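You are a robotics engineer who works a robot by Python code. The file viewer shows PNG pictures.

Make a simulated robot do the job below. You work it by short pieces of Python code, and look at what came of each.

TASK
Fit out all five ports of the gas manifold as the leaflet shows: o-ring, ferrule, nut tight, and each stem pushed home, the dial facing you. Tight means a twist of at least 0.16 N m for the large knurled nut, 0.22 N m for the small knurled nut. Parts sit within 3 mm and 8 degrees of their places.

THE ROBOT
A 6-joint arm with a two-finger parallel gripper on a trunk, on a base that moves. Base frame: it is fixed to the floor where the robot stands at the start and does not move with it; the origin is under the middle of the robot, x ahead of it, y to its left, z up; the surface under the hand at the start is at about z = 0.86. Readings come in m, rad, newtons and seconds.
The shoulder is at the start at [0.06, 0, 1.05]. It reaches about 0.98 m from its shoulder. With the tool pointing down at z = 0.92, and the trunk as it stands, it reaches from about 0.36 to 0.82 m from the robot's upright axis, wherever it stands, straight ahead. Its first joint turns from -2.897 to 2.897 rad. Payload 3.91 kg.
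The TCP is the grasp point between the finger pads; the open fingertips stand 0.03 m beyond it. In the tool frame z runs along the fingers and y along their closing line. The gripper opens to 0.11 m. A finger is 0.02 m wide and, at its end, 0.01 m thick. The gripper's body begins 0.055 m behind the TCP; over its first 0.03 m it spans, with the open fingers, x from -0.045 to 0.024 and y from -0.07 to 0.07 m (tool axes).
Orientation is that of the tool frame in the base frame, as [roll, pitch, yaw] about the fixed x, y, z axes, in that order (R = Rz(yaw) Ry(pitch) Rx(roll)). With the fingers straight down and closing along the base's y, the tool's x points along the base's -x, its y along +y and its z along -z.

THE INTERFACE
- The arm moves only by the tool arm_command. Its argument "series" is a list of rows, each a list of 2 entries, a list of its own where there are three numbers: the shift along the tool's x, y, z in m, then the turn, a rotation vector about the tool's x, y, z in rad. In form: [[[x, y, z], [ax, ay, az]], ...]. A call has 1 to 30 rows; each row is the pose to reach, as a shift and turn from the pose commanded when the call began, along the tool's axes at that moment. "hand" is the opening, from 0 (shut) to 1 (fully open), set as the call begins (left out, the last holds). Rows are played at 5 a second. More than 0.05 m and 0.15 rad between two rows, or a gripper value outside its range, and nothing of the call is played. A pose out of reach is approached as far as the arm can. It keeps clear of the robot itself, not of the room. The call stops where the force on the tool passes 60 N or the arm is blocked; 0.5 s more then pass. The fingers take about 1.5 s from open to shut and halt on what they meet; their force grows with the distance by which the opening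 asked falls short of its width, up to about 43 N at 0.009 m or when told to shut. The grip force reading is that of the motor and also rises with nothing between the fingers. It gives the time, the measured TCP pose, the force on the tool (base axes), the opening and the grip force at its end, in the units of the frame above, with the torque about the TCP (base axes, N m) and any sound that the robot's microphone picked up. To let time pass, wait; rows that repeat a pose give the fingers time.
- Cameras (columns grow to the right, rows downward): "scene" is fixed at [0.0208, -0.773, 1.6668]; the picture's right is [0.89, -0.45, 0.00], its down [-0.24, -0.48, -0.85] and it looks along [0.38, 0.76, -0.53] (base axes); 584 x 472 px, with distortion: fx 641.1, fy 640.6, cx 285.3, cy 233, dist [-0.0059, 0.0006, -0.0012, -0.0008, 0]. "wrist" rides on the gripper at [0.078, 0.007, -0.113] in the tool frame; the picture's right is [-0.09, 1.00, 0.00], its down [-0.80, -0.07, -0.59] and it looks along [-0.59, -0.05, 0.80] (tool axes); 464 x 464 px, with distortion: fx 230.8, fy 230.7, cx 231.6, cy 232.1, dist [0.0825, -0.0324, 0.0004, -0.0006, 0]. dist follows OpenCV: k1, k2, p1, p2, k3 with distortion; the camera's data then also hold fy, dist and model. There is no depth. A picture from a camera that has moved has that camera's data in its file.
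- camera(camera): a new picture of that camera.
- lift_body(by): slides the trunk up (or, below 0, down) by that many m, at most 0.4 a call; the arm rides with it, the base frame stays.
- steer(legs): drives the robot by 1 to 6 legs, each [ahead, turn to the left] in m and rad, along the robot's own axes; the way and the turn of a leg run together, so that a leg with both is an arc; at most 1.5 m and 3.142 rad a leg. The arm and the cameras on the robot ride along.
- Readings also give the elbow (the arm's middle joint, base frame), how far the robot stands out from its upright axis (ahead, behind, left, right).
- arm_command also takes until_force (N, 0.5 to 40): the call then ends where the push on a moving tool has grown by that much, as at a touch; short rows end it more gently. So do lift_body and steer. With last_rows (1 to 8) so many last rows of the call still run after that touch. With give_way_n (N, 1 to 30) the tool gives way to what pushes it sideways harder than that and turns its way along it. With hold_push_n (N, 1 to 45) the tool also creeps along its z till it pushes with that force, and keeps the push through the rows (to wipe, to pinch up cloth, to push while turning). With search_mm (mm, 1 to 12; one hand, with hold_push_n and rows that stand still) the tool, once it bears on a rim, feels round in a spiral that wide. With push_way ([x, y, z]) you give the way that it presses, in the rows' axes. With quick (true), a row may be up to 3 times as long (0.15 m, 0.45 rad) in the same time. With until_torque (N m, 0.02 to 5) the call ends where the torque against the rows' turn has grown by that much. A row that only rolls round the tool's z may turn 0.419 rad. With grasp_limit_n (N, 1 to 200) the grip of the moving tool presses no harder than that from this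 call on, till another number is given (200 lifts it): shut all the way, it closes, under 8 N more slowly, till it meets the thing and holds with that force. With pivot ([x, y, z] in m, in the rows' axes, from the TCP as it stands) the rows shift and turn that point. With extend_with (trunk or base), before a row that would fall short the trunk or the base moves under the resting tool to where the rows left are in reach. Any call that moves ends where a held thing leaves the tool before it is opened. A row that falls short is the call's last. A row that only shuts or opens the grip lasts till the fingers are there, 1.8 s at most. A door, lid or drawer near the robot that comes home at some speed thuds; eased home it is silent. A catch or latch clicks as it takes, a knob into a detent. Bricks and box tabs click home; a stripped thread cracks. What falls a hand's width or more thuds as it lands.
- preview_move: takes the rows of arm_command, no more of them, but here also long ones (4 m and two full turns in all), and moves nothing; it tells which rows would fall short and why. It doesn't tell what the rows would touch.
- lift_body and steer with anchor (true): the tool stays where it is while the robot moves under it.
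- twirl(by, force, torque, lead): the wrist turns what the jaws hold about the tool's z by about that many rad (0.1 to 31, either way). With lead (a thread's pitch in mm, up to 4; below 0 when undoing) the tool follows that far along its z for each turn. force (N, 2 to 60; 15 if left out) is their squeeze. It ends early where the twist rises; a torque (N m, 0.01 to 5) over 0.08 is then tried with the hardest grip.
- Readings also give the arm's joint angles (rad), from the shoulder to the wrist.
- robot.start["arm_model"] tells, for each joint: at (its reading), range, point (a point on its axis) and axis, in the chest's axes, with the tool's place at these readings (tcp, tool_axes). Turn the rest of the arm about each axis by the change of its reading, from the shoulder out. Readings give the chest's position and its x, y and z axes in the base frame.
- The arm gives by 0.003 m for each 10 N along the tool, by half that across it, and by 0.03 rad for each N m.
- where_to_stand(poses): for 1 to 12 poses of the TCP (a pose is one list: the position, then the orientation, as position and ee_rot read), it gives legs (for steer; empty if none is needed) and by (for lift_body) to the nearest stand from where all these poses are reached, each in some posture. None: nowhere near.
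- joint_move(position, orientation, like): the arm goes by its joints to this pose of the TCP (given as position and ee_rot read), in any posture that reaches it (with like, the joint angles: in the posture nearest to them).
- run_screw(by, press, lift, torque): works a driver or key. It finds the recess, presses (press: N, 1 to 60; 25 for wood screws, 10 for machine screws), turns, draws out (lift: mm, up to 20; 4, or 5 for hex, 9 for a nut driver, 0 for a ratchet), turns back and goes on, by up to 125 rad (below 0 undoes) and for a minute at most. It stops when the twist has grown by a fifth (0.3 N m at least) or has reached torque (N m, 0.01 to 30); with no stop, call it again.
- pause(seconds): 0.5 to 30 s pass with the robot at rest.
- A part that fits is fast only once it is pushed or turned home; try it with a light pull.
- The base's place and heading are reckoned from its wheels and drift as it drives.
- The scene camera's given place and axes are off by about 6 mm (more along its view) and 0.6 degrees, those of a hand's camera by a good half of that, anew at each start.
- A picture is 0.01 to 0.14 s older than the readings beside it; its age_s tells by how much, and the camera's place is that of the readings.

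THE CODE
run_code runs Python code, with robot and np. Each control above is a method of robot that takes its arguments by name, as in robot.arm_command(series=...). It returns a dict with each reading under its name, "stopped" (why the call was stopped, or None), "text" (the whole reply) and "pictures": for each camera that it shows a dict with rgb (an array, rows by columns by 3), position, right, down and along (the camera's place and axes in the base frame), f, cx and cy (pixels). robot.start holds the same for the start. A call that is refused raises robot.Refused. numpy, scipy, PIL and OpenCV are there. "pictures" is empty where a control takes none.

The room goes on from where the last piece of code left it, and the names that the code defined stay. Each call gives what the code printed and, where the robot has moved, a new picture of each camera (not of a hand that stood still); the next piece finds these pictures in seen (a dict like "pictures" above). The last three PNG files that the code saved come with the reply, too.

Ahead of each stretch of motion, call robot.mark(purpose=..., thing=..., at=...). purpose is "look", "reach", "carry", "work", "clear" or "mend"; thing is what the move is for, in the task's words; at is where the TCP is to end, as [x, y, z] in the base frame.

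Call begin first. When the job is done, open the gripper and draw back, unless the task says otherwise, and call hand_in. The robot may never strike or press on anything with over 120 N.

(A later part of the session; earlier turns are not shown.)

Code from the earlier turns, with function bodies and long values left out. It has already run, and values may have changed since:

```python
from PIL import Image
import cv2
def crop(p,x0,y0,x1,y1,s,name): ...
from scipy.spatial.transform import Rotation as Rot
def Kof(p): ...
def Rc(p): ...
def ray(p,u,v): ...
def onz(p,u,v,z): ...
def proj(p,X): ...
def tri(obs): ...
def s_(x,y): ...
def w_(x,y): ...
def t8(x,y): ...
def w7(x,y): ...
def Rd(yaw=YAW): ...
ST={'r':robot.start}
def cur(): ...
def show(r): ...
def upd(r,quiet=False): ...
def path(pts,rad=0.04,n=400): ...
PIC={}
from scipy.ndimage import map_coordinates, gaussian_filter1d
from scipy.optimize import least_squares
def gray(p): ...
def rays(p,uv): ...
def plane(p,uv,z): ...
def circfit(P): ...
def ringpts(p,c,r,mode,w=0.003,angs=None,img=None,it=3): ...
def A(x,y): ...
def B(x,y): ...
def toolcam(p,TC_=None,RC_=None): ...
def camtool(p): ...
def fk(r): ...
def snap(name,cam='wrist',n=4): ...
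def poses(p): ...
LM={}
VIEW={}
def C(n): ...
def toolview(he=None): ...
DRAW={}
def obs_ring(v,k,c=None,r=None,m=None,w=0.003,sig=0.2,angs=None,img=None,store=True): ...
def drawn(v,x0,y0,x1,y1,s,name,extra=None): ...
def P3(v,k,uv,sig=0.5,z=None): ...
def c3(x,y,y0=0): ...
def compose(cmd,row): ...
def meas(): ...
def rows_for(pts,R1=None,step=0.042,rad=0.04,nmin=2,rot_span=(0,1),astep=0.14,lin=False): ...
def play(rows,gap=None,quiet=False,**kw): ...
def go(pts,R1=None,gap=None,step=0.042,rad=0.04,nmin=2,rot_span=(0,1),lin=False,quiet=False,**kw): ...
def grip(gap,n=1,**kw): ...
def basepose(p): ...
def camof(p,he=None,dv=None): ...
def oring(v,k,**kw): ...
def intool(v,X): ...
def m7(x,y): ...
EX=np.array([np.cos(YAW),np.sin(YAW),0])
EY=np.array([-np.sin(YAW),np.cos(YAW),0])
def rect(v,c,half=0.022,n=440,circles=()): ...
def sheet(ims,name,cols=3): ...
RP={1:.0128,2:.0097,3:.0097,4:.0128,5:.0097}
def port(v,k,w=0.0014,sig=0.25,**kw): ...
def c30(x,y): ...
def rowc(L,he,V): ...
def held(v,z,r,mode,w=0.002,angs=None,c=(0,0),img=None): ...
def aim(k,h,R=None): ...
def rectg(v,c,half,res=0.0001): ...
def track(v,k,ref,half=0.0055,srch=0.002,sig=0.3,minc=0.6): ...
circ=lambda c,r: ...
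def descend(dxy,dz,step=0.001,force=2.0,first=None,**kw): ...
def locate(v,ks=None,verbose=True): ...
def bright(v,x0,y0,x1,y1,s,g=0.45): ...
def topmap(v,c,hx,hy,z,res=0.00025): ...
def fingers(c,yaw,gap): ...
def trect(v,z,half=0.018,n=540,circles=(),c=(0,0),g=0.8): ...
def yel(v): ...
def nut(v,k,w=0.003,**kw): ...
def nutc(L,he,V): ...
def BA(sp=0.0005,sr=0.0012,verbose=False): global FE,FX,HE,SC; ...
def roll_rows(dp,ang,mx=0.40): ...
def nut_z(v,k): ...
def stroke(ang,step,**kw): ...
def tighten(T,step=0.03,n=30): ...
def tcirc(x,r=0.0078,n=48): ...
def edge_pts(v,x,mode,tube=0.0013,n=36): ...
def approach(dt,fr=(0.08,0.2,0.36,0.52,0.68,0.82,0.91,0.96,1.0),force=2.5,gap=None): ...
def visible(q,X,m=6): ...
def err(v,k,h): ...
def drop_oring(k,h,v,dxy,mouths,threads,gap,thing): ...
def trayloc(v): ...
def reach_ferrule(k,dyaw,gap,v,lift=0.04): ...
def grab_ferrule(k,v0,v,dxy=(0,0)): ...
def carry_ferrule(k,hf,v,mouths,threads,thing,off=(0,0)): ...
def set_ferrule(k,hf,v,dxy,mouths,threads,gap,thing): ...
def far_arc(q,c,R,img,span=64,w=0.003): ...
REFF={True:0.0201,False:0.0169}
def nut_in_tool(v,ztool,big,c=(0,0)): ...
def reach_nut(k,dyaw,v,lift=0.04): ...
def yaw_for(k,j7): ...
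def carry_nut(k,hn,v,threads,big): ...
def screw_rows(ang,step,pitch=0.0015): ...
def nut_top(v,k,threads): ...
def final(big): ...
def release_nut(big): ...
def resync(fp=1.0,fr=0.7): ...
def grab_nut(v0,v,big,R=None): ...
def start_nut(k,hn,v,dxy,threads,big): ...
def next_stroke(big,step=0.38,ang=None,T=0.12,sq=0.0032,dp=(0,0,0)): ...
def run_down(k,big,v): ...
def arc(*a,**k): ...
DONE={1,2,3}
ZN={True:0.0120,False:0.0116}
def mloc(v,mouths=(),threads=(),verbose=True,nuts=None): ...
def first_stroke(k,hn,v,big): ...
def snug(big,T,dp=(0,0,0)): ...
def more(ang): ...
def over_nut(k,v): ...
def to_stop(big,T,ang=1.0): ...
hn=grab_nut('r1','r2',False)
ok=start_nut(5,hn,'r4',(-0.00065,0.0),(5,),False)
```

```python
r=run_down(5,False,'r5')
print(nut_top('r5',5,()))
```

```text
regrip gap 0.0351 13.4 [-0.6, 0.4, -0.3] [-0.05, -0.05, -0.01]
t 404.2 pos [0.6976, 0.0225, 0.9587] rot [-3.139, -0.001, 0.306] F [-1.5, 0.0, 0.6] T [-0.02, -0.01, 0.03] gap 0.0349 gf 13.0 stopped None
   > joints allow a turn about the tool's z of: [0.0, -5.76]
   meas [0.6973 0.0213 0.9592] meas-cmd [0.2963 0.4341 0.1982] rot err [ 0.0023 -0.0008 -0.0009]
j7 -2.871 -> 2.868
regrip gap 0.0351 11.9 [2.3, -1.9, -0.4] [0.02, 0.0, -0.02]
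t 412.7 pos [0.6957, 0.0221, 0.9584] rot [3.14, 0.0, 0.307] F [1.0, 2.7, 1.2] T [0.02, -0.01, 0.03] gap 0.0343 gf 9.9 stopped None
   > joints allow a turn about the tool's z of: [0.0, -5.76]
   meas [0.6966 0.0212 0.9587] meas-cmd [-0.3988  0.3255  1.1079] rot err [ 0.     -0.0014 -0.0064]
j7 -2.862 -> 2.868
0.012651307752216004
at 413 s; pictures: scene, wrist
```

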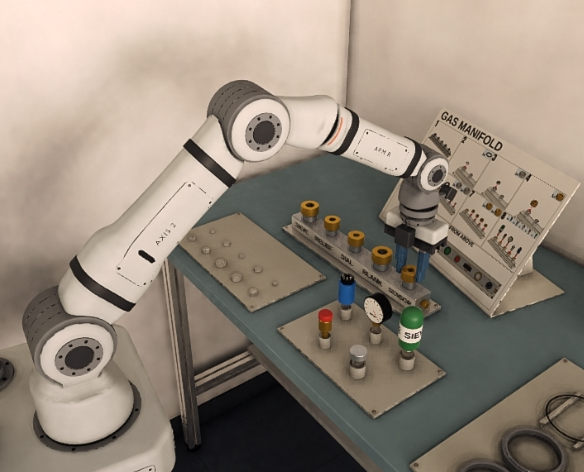

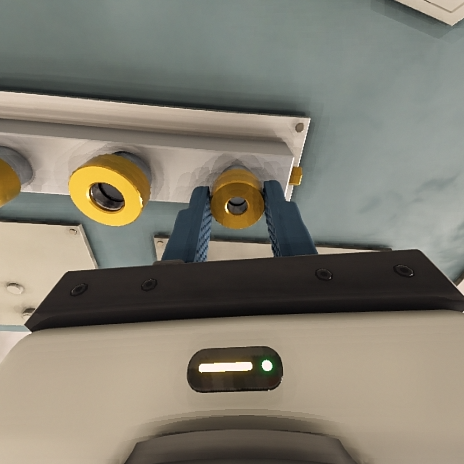

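```python
resync(0.5,0.5)
r=snug(False,0.16); print(r['text'])
```

```text
regrip gap 0.0342 42.0 [-0.5, 0.0, 2.7] [-0.07, -0.02, -0.01]
t 421.0 pos [0.6975, 0.021, 0.959] rot [3.14, 0.003, -1.906] F [-0.4, 1.5, 1.8] T [0.05, 0.23, -0.03] gap 0.0342 gf 41.3 stopped stopped in row 10: the torque grew by the amount asked; the commanded pose is now the measured one
   > joints allow a turn about the tool's z of: [4.189, -1.745]
   > stopped in row 10: the torque grew by the amount asked; the commanded pose is now the measured one
   meas [0.697  0.0201 0.9587] meas-cmd [0. 0. 0.] rot err [0. 0. 0.]
j7 -2.862 -> -1.206
clock: 421.0
position: [0.6975, 0.021, 0.959]
ee_rot: [3.14, 0.003, -1.906]
wrist_force: [-0.4, 1.5, 1.8]
ft_torque: [0.05, 0.23, -0.03]
finger_gap: 0.0342
gripper_force: 41.3
joint angles: [-0.031, 0.745, 0.0, 1.358, 0.003, 1.038, -1.206]
elbow: [0.3597, 0.0114, 1.3197]
joints allow a turn about the tool's z of: [4.189, -1.745]
trunk travel left (down, up): [-0.475, 0.135]
robot x, y, heading: [-0.0002, 0.0005, -0.007]
stands out: [0.758, 0.26, 0.263, 0.263]
chest position: [-0.0002, -0.0011, 1.05]
chest axes: [[1.0, 0.0, -0.0001], [0.0, 1.0, 0.0], [0.0001, 0.0, 1.0]]
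stopped in row 10: the torque grew by the amount asked; the commanded pose is now the measured one
at 421 s; pictures: scene, wrist
```

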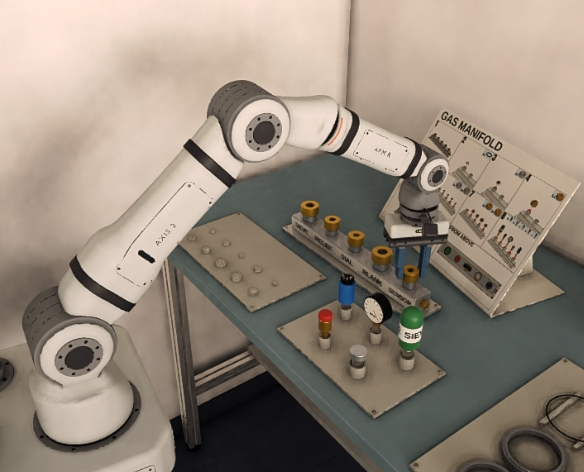

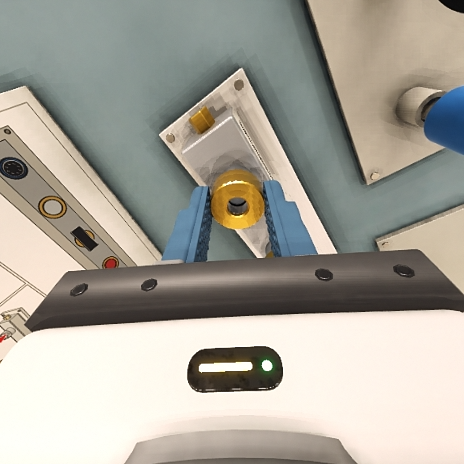

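```python
j0=ST['r']['joint angles'][6]
r=play(screw_rows(1.4,0.07),until_torque=0.45); print('j7',j0,'->',r['joint angles'][6])
if r['stopped']:
    m,Rm=meas(); ST['cmd']=(m,Rot.from_rotvec([0,0,0.005]).as_matrix()@Rm)
print(r['text'])
```

```text
t 428.6 pos [0.6973, 0.0214, 0.9589] rot [3.14, -0.001, -2.852] F [-0.9, -0.3, 0.9] T [-0.01, -0.06, -0.15] gap 0.0342 gf 41.1 stopped stopped in row 16: the torque grew by the amount asked; the commanded pose is now the measured one
   > joints allow a turn about the tool's z of: [3.142, -2.618]
   > stopped in row 16: the torque grew by the amount asked; the commanded pose is now the measured one
   meas [0.6969 0.0208 0.9583] meas-cmd [0. 0. 0.] rot err [0. 0. 0.]
j7 -1.206 -> -0.258
clock: 428.6
position: [0.6973, 0.0214, 0.9589]
ee_rot: [3.14, -0.001, -2.852]
wrist_force: [-0.9, -0.3, 0.9]
ft_torque: [-0.01, -0.06, -0.15]
finger_gap: 0.0342
gripper_force: 41.1
joint angles: [-0.033, 0.747, 0.0, 1.356, 0.002, 1.04, -0.258]
elbow: [0.3565, 0.0087, 1.32]
joints allow a turn about the tool's z of: [3.142, -2.618]
trunk travel left (down, up): [-0.475, 0.135]
robot x, y, heading: [-0.0002, 0.0005, -0.007]
stands out: [0.745, 0.26, 0.263, 0.263]
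chest position: [-0.0002, -0.0011, 1.05]
chest axes: [[1.0, 0.0, -0.0001], [0.0, 1.0, 0.0], [0.0001, 0.0, 1.0]]
stopped in row 16: the torque grew by the amount asked; the commanded pose is now the measured one
at 429 s; pictures: scene, wrist
```

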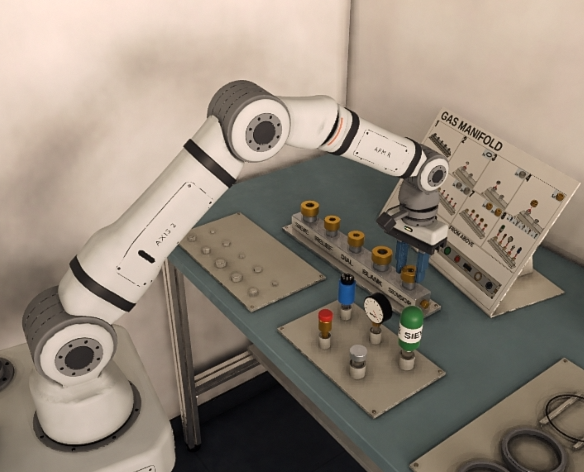

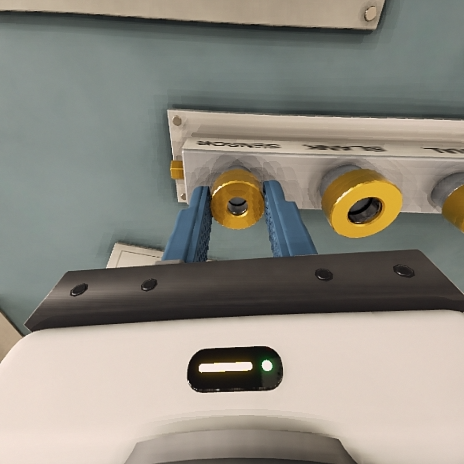

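```python
r=more(0.05); print(r['text'])
```

```text
t 429.3 pos [0.6973, 0.0214, 0.9589] rot [3.139, -0.001, -2.877] F [-0.9, 0.5, 3.0] T [0.02, 0.08, 0.39] gap 0.0342 gf 42.0 stopped None
   > joints allow a turn about the tool's z of: [3.142, -2.793]
   meas [0.6967 0.0208 0.9583] meas-cmd [-0.2042 -0.0058  0.0124] rot err [0.0005 0.0011 0.0195]
j7 -0.258 -> -0.232 twist 0.39
clock: 429.3
position: [0.6973, 0.0214, 0.9589]
ee_rot: [3.139, -0.001, -2.877]
wrist_force: [-0.9, 0.5, 3.0]
ft_torque: [0.02, 0.08, 0.39]
finger_gap: 0.0342
gripper_force: 42.0
joint angles: [-0.033, 0.747, 0.0, 1.356, 0.002, 1.042, -0.232]
elbow: [0.3565, 0.0087, 1.32]
joints allow a turn about the tool's z of: [3.142, -2.793]
trunk travel left (down, up): [-0.475, 0.135]
robot x, y, heading: [-0.0002, 0.0005, -0.007]
stands out: [0.745, 0.26, 0.263, 0.263]
chest position: [-0.0002, -0.0011, 1.05]
chest axes: [[1.0, 0.0, -0.0001], [0.0, 1.0, 0.0], [0.0001, 0.0, 1.0]]
at 429 s; pictures: scene, wrist
```

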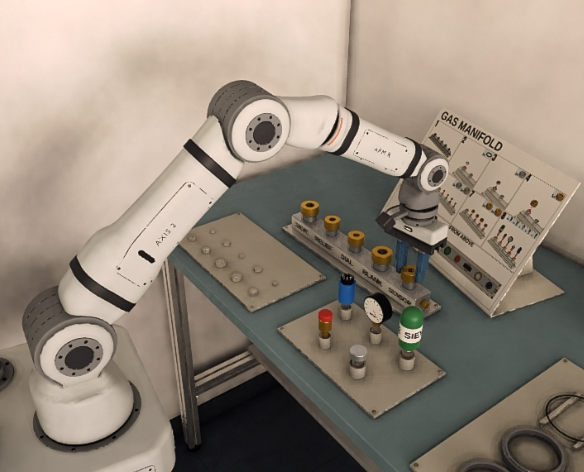

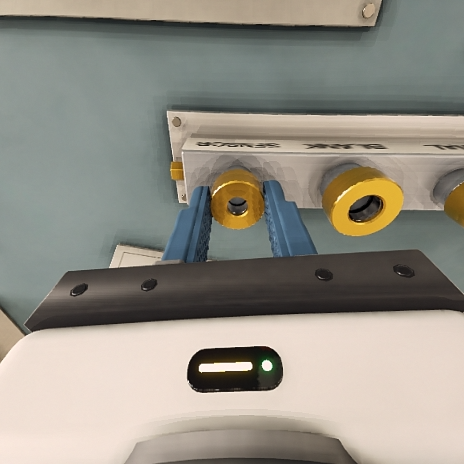

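```python
snap('r6'); snap('s2','scene',n=12)
crop(PIC['s2'],290,255,450,400,7,'s.png')
rough={'sensor':(0.556,0.030,0.94),'dial':(0.570,-0.050,0.94),'sieve':(0.585,-0.128,0.95),'relief':(0.483,-0.018,0.93),'blank':(0.4975,-0.1065,0.91)}
for n in PIC:
    if PIC[n]['cam']!='wrist': continue
    q=C(n); s=''
    for k,P in rough.items():
        P=np.array(P); d=Rc(q).T@(P-q['position'])
        if d[2]>0.02 and abs(d[0]/d[2])<1.0 and -1<d[1]/d[2]<0.2: s+=' %s%s d=%.2f'%(k,np.round(proj(q,P)[0]).astype(int),d[2])
    if s: print(n,np.round(q['position'],3),s)
```

```text
w0 [ 0.342 -0.103  1.281]  sensor[324 207] d=0.39 dial[275 217] d=0.41 sieve[232 231] d=0.41 relief[297 165] d=0.36 blank[240 174] d=0.39
a1 [0.342 0.294 1.15 ]  sensor[  1 257] d=0.29
o3 [0.76  0.087 1.089]  dial[429 273] d=0.21
r3 [ 0.771 -0.002  1.09 ]  sieve[462 262] d=0.19
at 429 s; pictures: s.png
```

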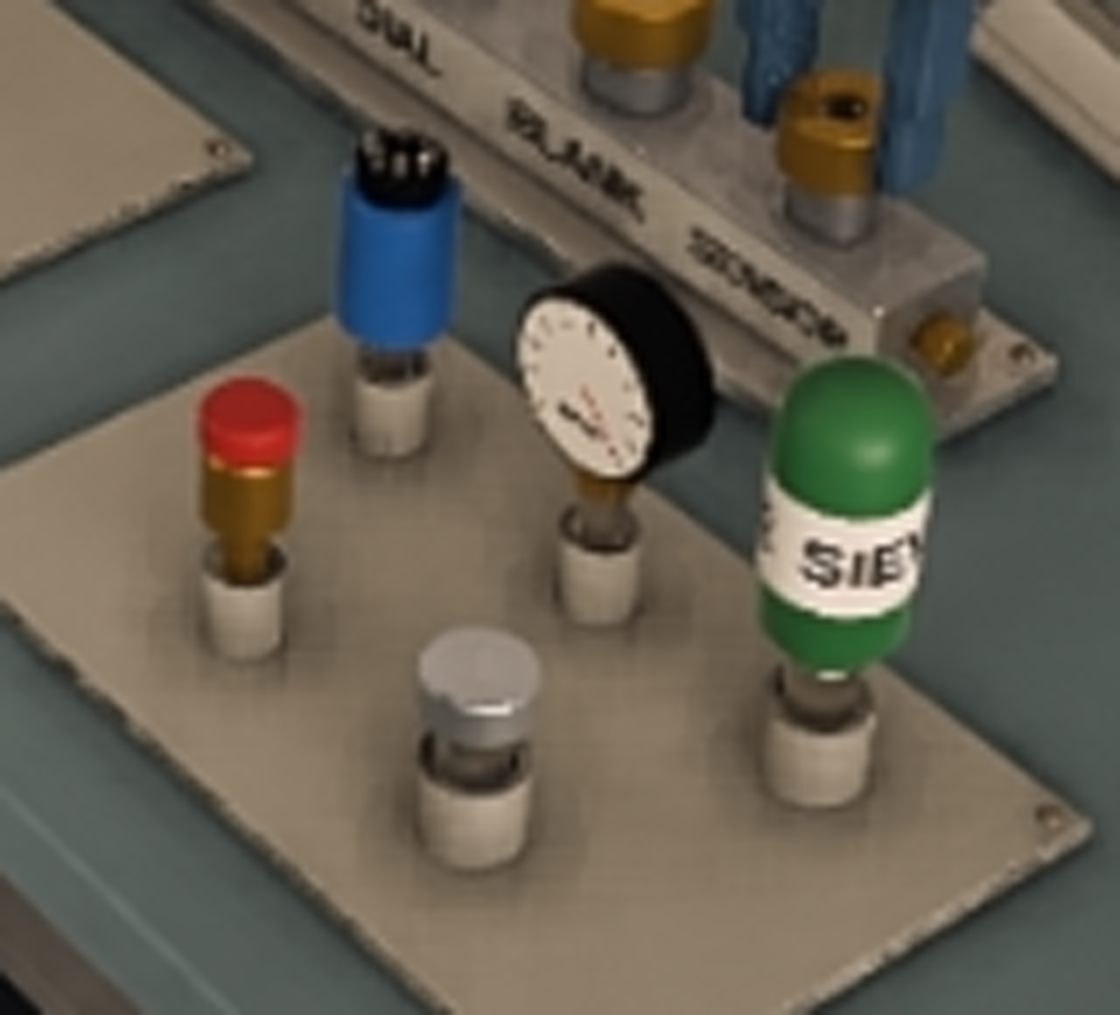

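```python
crop(PIC['w0'],205,135,355,260,7,'w.png')
crop(PIC['s2'],375,100,584,325,5,'s.png')
print(C('s2')['position'],C('w0')['position'])
```

```text
[ 0.0156 -0.7782  1.666 ] [ 0.342  -0.1034  1.2806]
at 429 s; pictures: w.png, s.png
```

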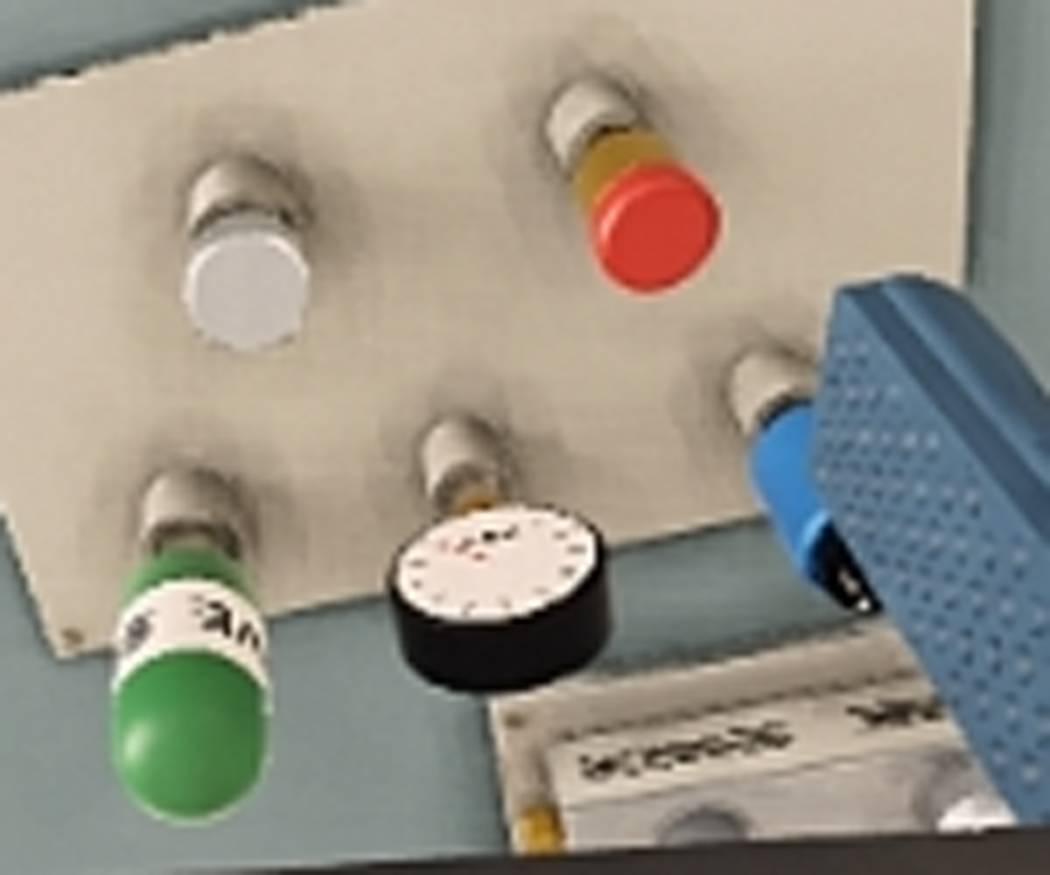

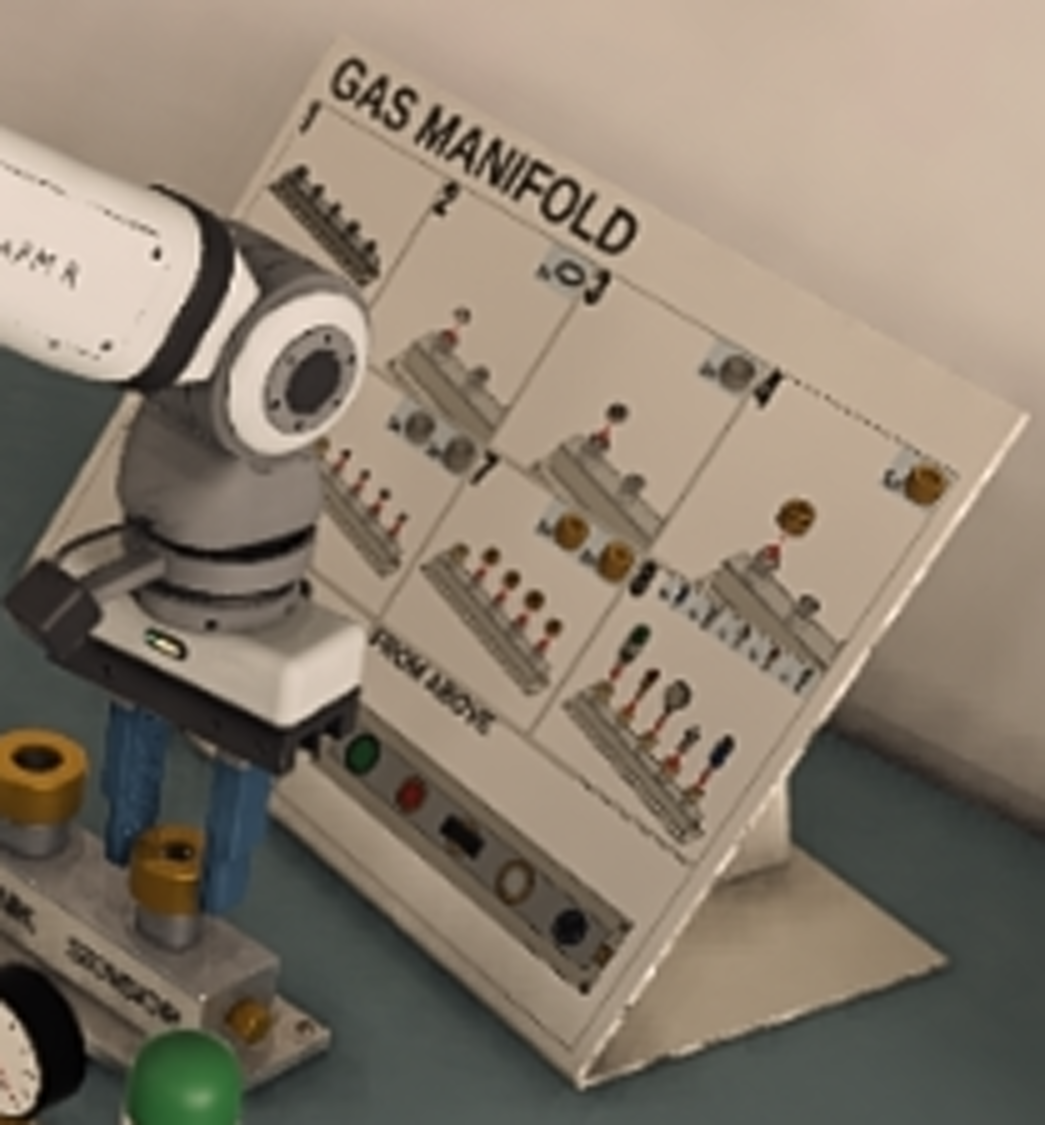

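```python
S2=C('s2'); W0=C('w0')
ps=lambda X,Y:(290+(X+.5)/7-.5,255+(Y+.5)/7-.5)
pw=lambda X,Y:(205+(X+.5)/7-.5,135+(Y+.5)/7-.5)
STM={}
for k,a,b in [('blank',(479,668),(247,290)),('relief',(250,402),(657,235)),('dial',(585,388),(497,563)),('sieve',(855,437),(190,745))]:
    X,res=tri([(S2,*ps(*a)),(W0,*pw(*b))]); STM[k]=X; print(k,X,res)
# holder feet (z=0.866) in scene: near edge of the foot + width
for k,(xl,xr,yb) in {'blank':(419,531,868),'relief':(205,286,659),'sensor':(354,432,457),'dial':(559,640,626),'sieve':(764,873,808)}.items():
    P=onz(S2,*ps((xl+xr)/2-2,yb),0.866); d=P-S2['position']; dist=np.linalg.norm(d); dz=d@S2['along']
    rad=(xr-xl)/7/2/641*dz*dz/dist
    dn=d[:2]/np.linalg.norm(d[:2]); c=P[:2]+dn*rad; print(k,'holder',c,'r',rad, 'table coords',c@EX[:2],c@EY[:2])
for k in STM: print(k,STM[k][:2]@EX[:2],STM[k][:2]@EY[:2])
```

```text
blank [ 0.4971 -0.1066  0.9195] [0.0003, 0.0003]
relief [ 0.4828 -0.0187  0.944 ] [0.0005, 0.0005]
dial [ 0.5643 -0.0498  0.941 ] [0.0, 0.0]
sieve [ 0.5874 -0.1281  0.9743] [0.0009, 0.0009]
blank holder [ 0.4995 -0.108 ] r 0.013376000637844531 table coords 0.47546251892387914 -0.1872716273166374
relief holder [ 0.4846 -0.0186] r 0.010372500369499878 table coords 0.4752684088754657 -0.09666566718123075
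sensor holder [0.5624 0.0336] r 0.010626532473456008 table coords 0.5604186941042268 -0.057702397079748544
dial holder [ 0.5748 -0.0508] r 0.010399620676374616 table coords 0.5590247724394388 -0.14303626971367517
sieve holder [ 0.5881 -0.1308] r 0.013117113858910807 table coords 0.5592513175838805 -0.22411766453620247
blank 0.47335607674876523 -0.18552754599110532
relief 0.4734735080269863 -0.09644237581110175
dial 0.5488057562985958 -0.14031601099933158
sieve 0.5590219364653819 -0.22136454803388134
at 429 s; pictures: none, as the robot has not moved
```

```python
release_nut(False); resync(1.0,0.7); DONE.add(5)
c=ST['cmd'][0].copy(); t=np.array([0.5605,0.0340,1.008])
robot.mark(purpose='reach',thing='sensor stem',at=[0.5605,0.034,0.95])
go([c+[0,0,0.058],[t[0],t[1],1.022],t],Rd(),gap=0.05,rad=0.03,rot_span=(0.2,0.9))
snap('t1'); crop(PIC['t1'],120,100,360,270,5,'w.png')
```

```text
t 431.7 pos [0.5589, 0.0353, 1.0085] rot [-3.138, -0.002, -2.979] F [-1.4, 0.6, 1.0] T [-0.02, 0.03, -0.01] gap 0.0501 gf 0.1 stopped None
   > joints allow a turn about the tool's z of: [2.967, -2.793]
   meas [0.5587 0.0344 1.0086] meas-cmd [-1.773   0.3521  0.6216] rot err [-0.0031  0.0007 -0.0006]
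at 432 s; pictures: scene, wrist, w.png
```

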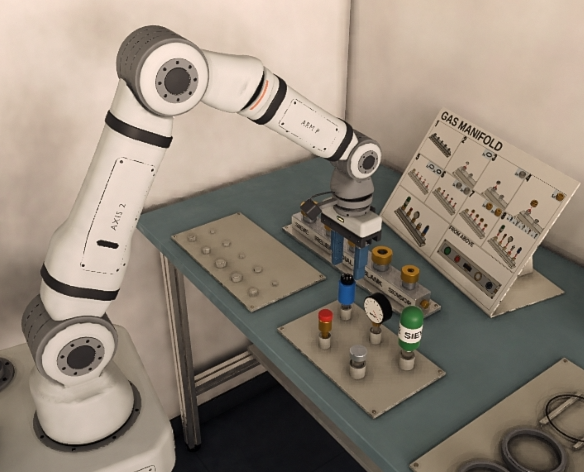

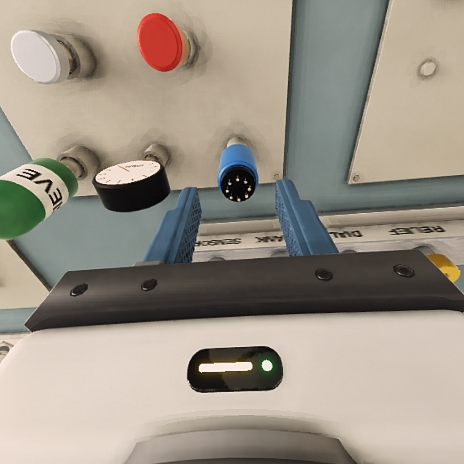

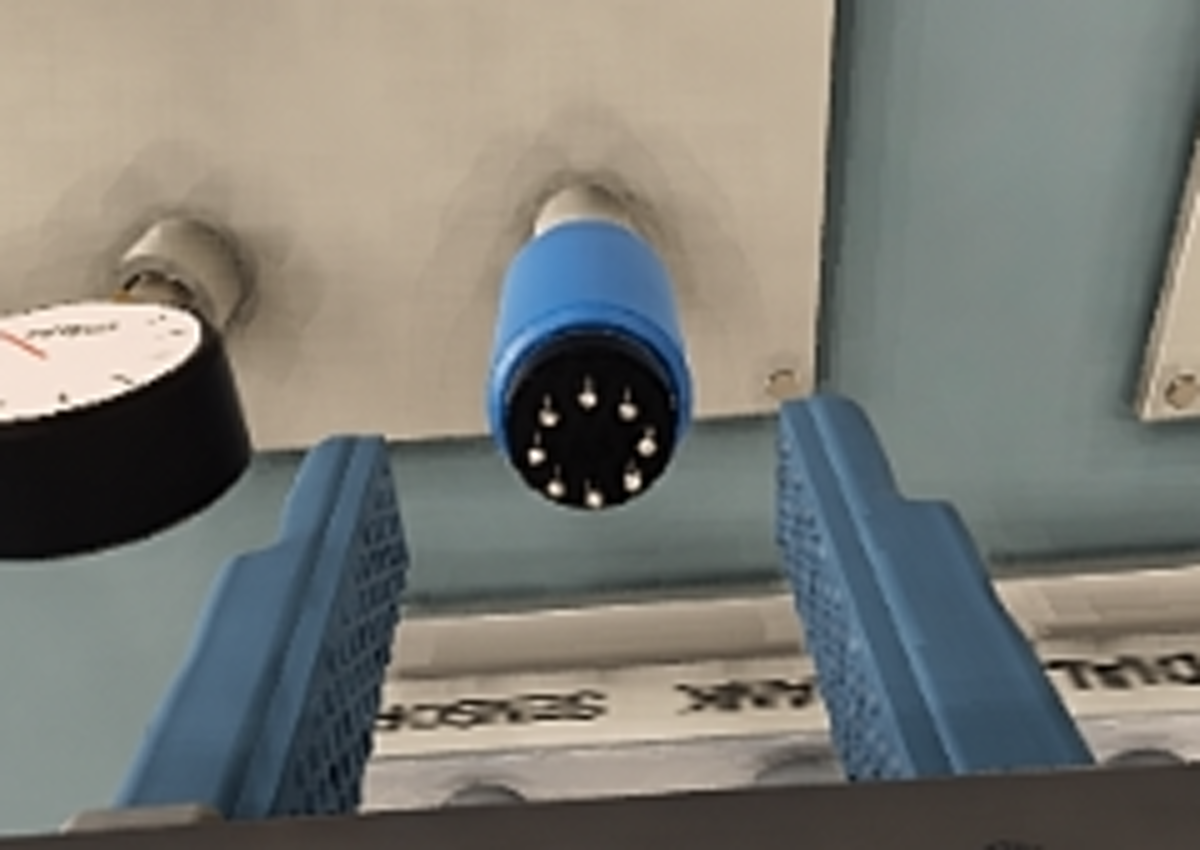

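```python
from scipy.spatial import ConvexHull
from scipy import ndimage as ndi
def contour(img,box,thr,seed,s=6):
    x0,y0,x1,y1=box
    g=cv2.resize(img[y0:y1,x0:x1].astype(np.float32),None,fx=s,fy=s,interpolation=cv2.INTER_CUBIC)
    lab,n=ndi.label(g>thr); l=lab[int((seed[1]-y0+.5)*s),int((seed[0]-x0+.5)*s)]
    assert l>0
    m=ndi.binary_fill_holes(lab==l).astype(np.uint8)
    cs,_=cv2.findContours(m,cv2.RETR_EXTERNAL,cv2.CHAIN_APPROX_NONE); c=max(cs,key=len)[:,0][::s].astype(float)
    c=c+(c-c.mean(0))/np.linalg.norm(c-c.mean(0),axis=1)[:,None]*0.5
    return (c+.5)/s-.5+[x0,y0]
TH=np.radians(np.arange(0,360,5))
def ring3(c,r,ax=(0,0,1)):
    ax=np.array(ax,float); ax/=np.linalg.norm(ax); u=np.cross(ax,[0.3,0.5,0.1]); u/=np.linalg.norm(u); w=np.cross(ax,u)
    return np.array(c)+r*(np.cos(TH)[:,None]*u+np.sin(TH)[:,None]*w)
def hulld(U,pts):
    h=ConvexHull(U); return (pts@h.equations[:,:2].T+h.equations[:,2]).max(1)
def hullpts(U,n=1.0):
    h=ConvexHull(U); V=U[h.vertices]; out=[]
    for a,b in zip(V,np.roll(V,-1,0)):
        k=max(1,int(np.linalg.norm(b-a)/n)); out+= [a+(b-a)*i/k for i in range(k)]
    return np.array(out)
def chan(v,w): return np.mean(PIC[v]['raw'],0)@np.array(w,float)
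def showpts(v,box,s,name,red=(),green=(),g=0.8):
    x0,y0,x1,y1=box; im=bright(v,x0,y0,x1,y1,s,g).copy()
    for L,col in ((red,(255,0,0)),(green,(0,255,0))):
        for U in L:
            for a in np.atleast_2d(U): cv2.circle(im,(int((a[0]-x0+.5)*s),int((a[1]-y0+.5)*s)),1,col,-1)
    if name: Image.fromarray(im).save(name)
    return im
T1=C('t1')
b1=chan('t1',[-1,0,1]); b2=chan('s2',[-1,0,1])
print(b1[150,238],b1[150,210],b2[292,346],b2[292,330])
c1=contour(b1,(205,130,275,210),20,(238,152)); c2=contour(b2,(330,270,362,312),15,(346,292))
def mod(x): return np.vstack([ring3([x[0],x[1],x[3]],x[2]),ring3([x[0],x[1],x[4]],x[2])])
k1=c1[c1[:,1]<186]; k2=c2[c2[:,1]>281]
r=least_squares(lambda x: np.r_[hulld(proj(T1,mod(x)),k1),hulld(proj(S2,mod(x)+[x[5],x[6],0]),k2)*0.7,x[5:]/0.001,(x[4]-0.952)/0.003],[0.5605,0.034,0.015,0.912,0.952,0,0],loss='soft_l1',f_scale=0.4,x_scale=0.001)
print(r.x,np.std(r.fun))
pins=np.array([(588,397),(628,409),(647,444),(633,480),(595,497),(556,487),(537,455),(548,416)]); pins=(pins+.5)/5-.5+[120,100]
for z in (0.964,0.967,0.970): print(z,circfit(plane(T1,pins,z)))
showpts('t1',(200,125,280,215),9,'w.png',[k1],[hullpts(proj(T1,mod(r.x)))])
showpts('s2',(325,262,370,325),14,'s.png',[k2],[hullpts(proj(S2,mod(r.x)))])
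```

```text
91.75 -35.5 106.5 2.5833333333333286
[ 0.561   0.0348  0.016   0.9059  0.9398  0.0002 -0.    ] 4.224664319286704
0.964 (array([0.5608, 0.0351, 0.0081]), np.float64(5.704488697816297e-05))
0.967 (array([0.5593, 0.035 , 0.0079]), np.float64(5.5940401565874563e-05))
0.97 (array([0.5578, 0.0348, 0.0078]), np.float64(5.483596131619272e-05))
at 432 s; pictures: w.png, s.png
```

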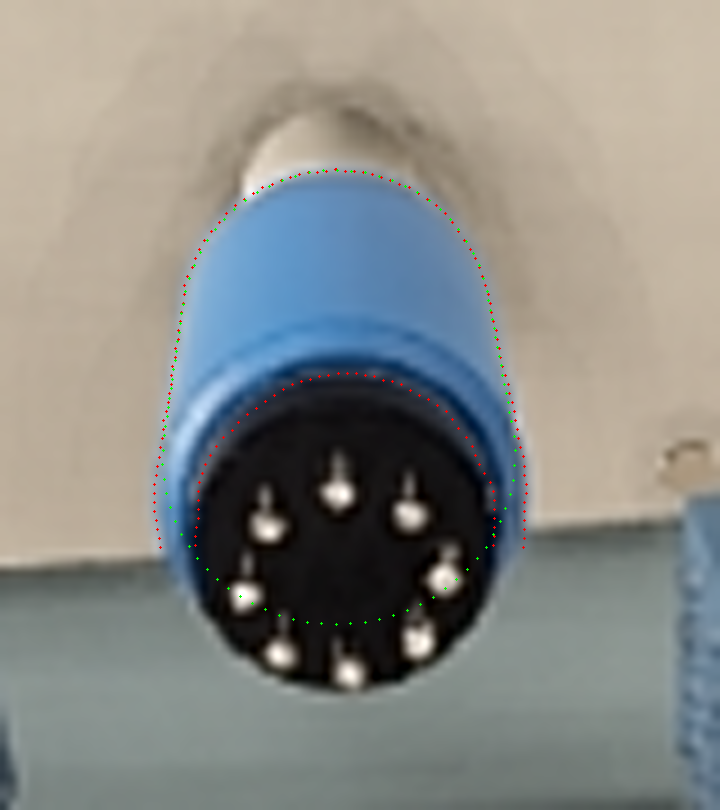

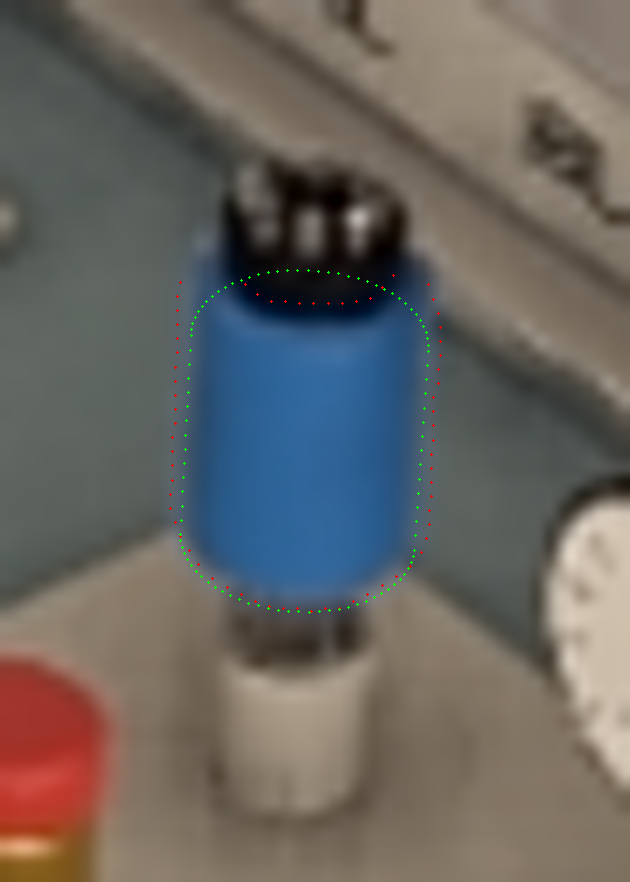

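```python
print(T1['tt'])
c=ST['cmd'][0].copy(); t=np.array([0.5614,0.0348,0.9455])
go([[t[0],t[1],c[2]-0.02],t],None,step=0.02,rad=0.01)
snap('t2o'); r=grip(0.021); snap('t2')
print(C('t2o')['tt'],C('t2')['tt'])
sheet([bright('t2o',170,90,310,270,4,0.8),bright('t2',170,90,310,270,4,0.8)],'w.png',2)
```

```text
[0.5584 0.034  1.0085]
t 433.3 pos [0.5604, 0.0362, 0.9439] rot [-3.138, -0.002, -2.979] F [-0.3, 0.2, -0.6] T [0.02, 0.02, 0.05] gap 0.0501 gf 0.1 stopped None
   > joints allow a turn about the tool's z of: [2.967, -2.793]
   meas [0.561  0.0354 0.9447] meas-cmd [-0.3695  0.6311 -0.7924] rot err [-0.0029  0.0004 -0.0004]
t 434.3 pos [0.5619, 0.0345, 0.9469] rot [-3.138, -0.002, -2.979] F [0.1, -0.5, -0.2] T [0.01, 0.03, -0.01] gap 0.0309 gf 43.0 stopped None
   > mean force: [-0.16, 0.37, 0.36]
   > joints allow a turn about the tool's z of: [2.967, -2.793]
   meas [0.5616 0.0341 0.9465] meas-cmd [ 0.2186 -0.6653  1.0133] rot err [-0.0027  0.0009 -0.0008]
[0.5612 0.0351 0.945 ] [0.5612 0.0343 0.9463]
at 434 s; pictures: scene, wrist, w.png
```

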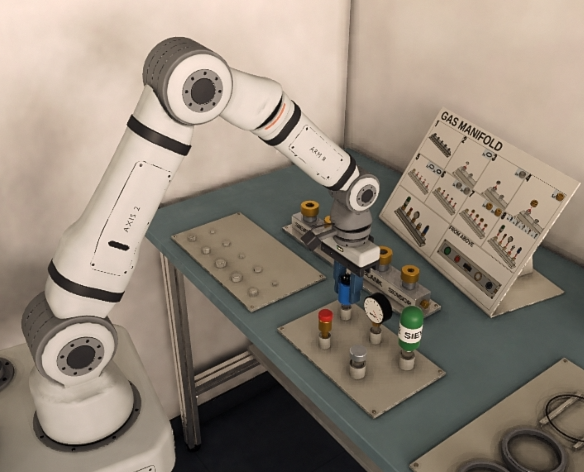

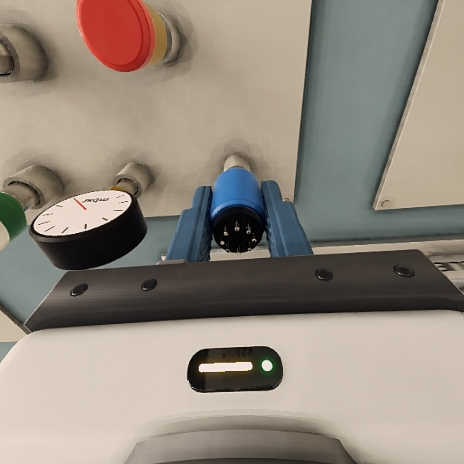

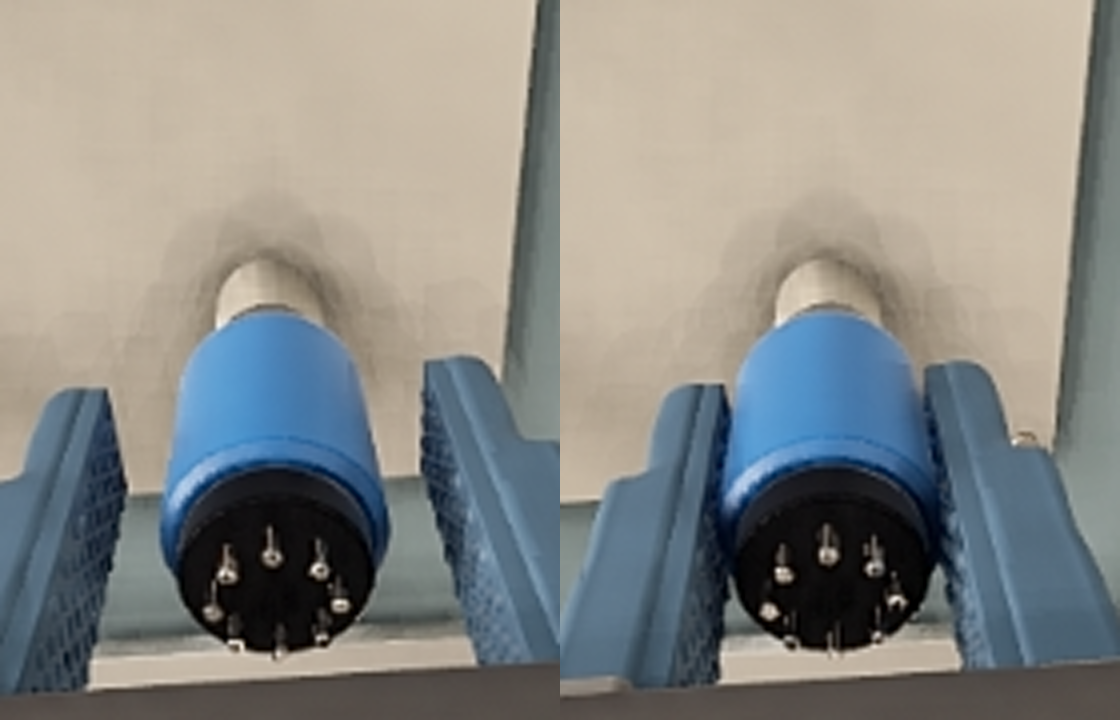

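```python
hs=np.array([0.0,0,0.9456-0.866])
ZT=0.012
def carry_stem(k,h,v,name,R=None,via=None,above=0.010,zc=None):
    R=Rd() if R is None else R
    t=aim(k,h,R)+[0,0,ZT+above]
    robot.mark(purpose='carry',thing=name,at=[float(t[0]),float(t[1]),float(t[2]-above-0.033)])
    c=ST['cmd'][0].copy(); zc=zc or t[2]+0.022
    pts=[[c[0],c[1],zc]]+[[p[0],p[1],zc] for p in (via or [])]+[[t[0],t[1],zc],t]
    go(pts,R,rad=0.04,rot_span=(0.25,0.85))
    snap(v); mloc(v,(),()); return err(v,k,h)
e=carry_stem(5,hs,'t3','sensor stem')
crop(PIC['t3'],170,110,330,230,8,'w.png')
```

```text
t 436.6 pos [0.6969, 0.0205, 1.0307] rot [-3.138, -0.002, -2.979] F [0.4, 0.2, -1.1] T [-0.01, 0.04, -0.04] gap 0.0309 gf 43.5 stopped None
   > joints allow a turn about the tool's z of: [3.142, -2.793]
   meas [0.6975 0.02   1.031 ] meas-cmd [-0.362  -0.8116 -0.1611] rot err [-0.0028  0.001  -0.0011]
t3 no landmarks
error mm [-0.49 -1.12 21.91] | tcp-cmd [-0.41 -0.95 -0.09]
at 437 s; pictures: scene, wrist, w.png
```

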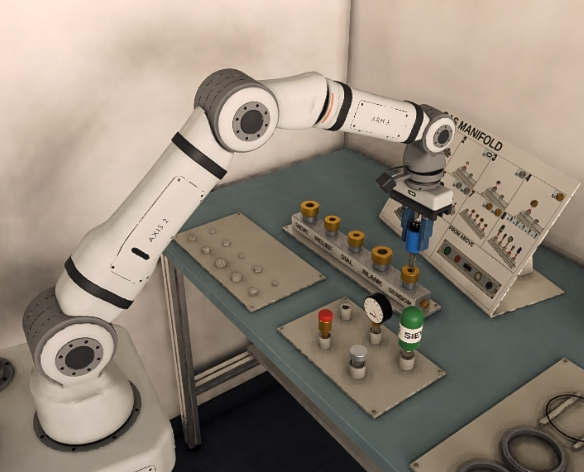

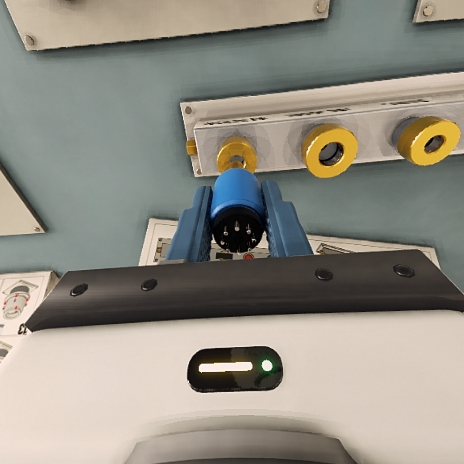

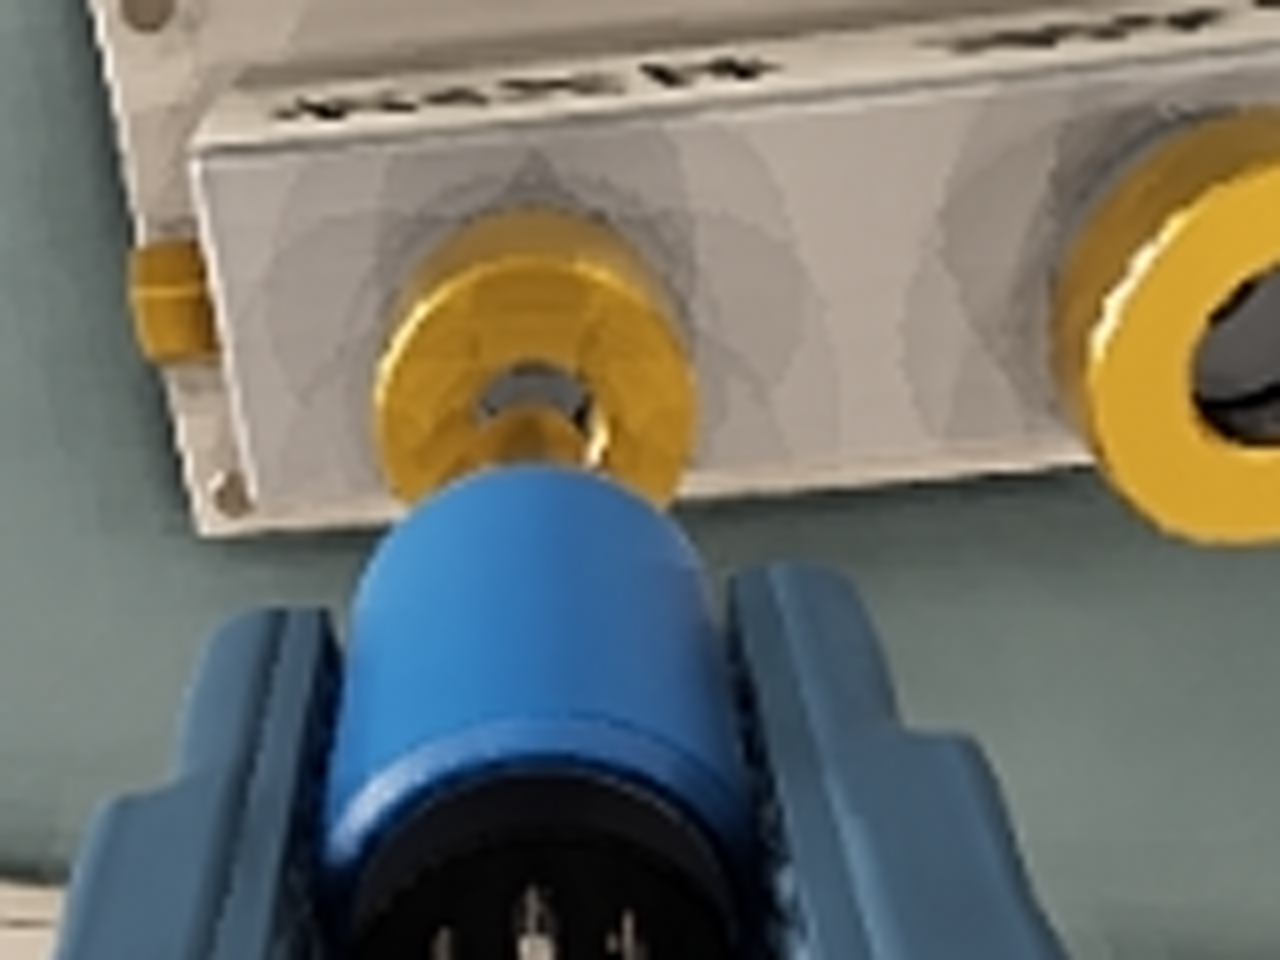

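```python
print(REFF,ZN)
def yedge(v,P,R,z0,z1,img,w=2.2,skip=None):
    """edge points of the nut's outline, searched along the normals of the model outline"""
    q=C(v); U=hullpts(proj(q,np.vstack([ring3(P+[0,0,z0],R),ring3(P+[0,0,z1],R)])),1.0); U=U[::max(1,len(U)//70)]
    T=np.roll(U,-1,0)-np.roll(U,1,0); N=np.c_[T[:,1],-T[:,0]]; N/=np.linalg.norm(N,axis=1)[:,None]
    if ((U-U.mean(0))*N).sum()<0: N=-N
    t=np.linspace(-w,w,45); out=[]
    for u,n in zip(U,N):
        if skip is not None and skip(u): continue
        if not (3<u[0]<460 and 3<u[1]<250): continue
        p=u+t[:,None]*n; val=map_coordinates(img,[p[:,1],p[:,0]],order=1)
        hi,lo=val[:6].mean(),val[-6:].mean()
        if hi-lo<50 or lo>75: continue
        f=np.clip((val-lo)/(hi-lo),0,1); out.append(u+n*(-w+2*w*f.mean()))
    return np.array(out)
def nutmodel(k,dz0=0,dr=0):
    big=RP[k]>0.01; P=LM['p%d'%k]; R=(0.02065 if big else 0.0176)+dr
    return np.vstack([ring3(P+[0,0,-0.0075+dz0],R-0.001),ring3(P+[0,0,-0.0065+dz0],R),ring3(P+[0,0,0.011],R),ring3(P+[0,0,0.012],R-0.001)])
def nloc(v,ks,skip=None,verbose=True):
    VIEW[v]=np.zeros(6); img=yel(v)
    for it in range(3):
        E={k:yedge(v,LM['p%d'%k],0.02065 if RP[k]>0.01 else 0.0176,-0.007,0.0115,img,skip=skip) for k in ks}
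        E={k:e for k,e in E.items() if len(e)>8}
        def f(x):
            q=camof(PIC[v],None,x[:6])
            return np.r_[np.concatenate([hulld(proj(q,nutmodel(k,x[6],x[7])),e) for k,e in E.items()])/0.6,x[:3]/0.0006,x[3:6]/0.0012,x[6]/0.001,x[7]/0.0003]
        r=least_squares(f,np.zeros(8),x_scale=0.001,loss='soft_l1',f_scale=1.0); VIEW[v]=r.x[:6]
    DRAW[v]={k:e for k,e in E.items()}
    if verbose: print(v,{k:len(e) for k,e in E.items()},'corr mm',np.round(r.x*1000,2),'sd px',round(np.std(r.fun[:-8])*0.6,2),'tcp',C(v)['tt'])
    return r.x
x=nloc('t3',(3,4,5),skip=lambda u: 205<u[0]<270 and u[1]>168)
e=err('t3',5,hs); q=C('t3')
tip=proj(toolview(),ring3(hs,0.00635)); hole=proj(q,ring3(LM['p5']+[0,0,0.012],0.0075))
showpts('t3',(205,125,365,190),8,'w.png',list(DRAW['t3'].values()),[hullpts(proj(q,nutmodel(k,x[6],x[7]))) for k in (4,5)])
a=showpts('t3',(220,148,254,176),18,None); b=showpts('t3',(220,148,254,176),18,None,[tip],[hole]); sheet([a,b],'w2.png',2)
```

```text
{True: 0.0201, False: 0.0172} {True: 0.012, False: 0.0116}
t3 {3: 65, 4: 71, 5: 55} corr mm [ 0.8   0.51 -0.95  0.44 -0.02 -0.13 -1.   -0.12] sd px 0.15 tcp [0.6982 0.0204 1.0301]
error mm [ 0.31 -0.57 20.96] | tcp-cmd [ 0.39 -0.44 -1.04]
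at 437 s; pictures: w.png, w2.png
```

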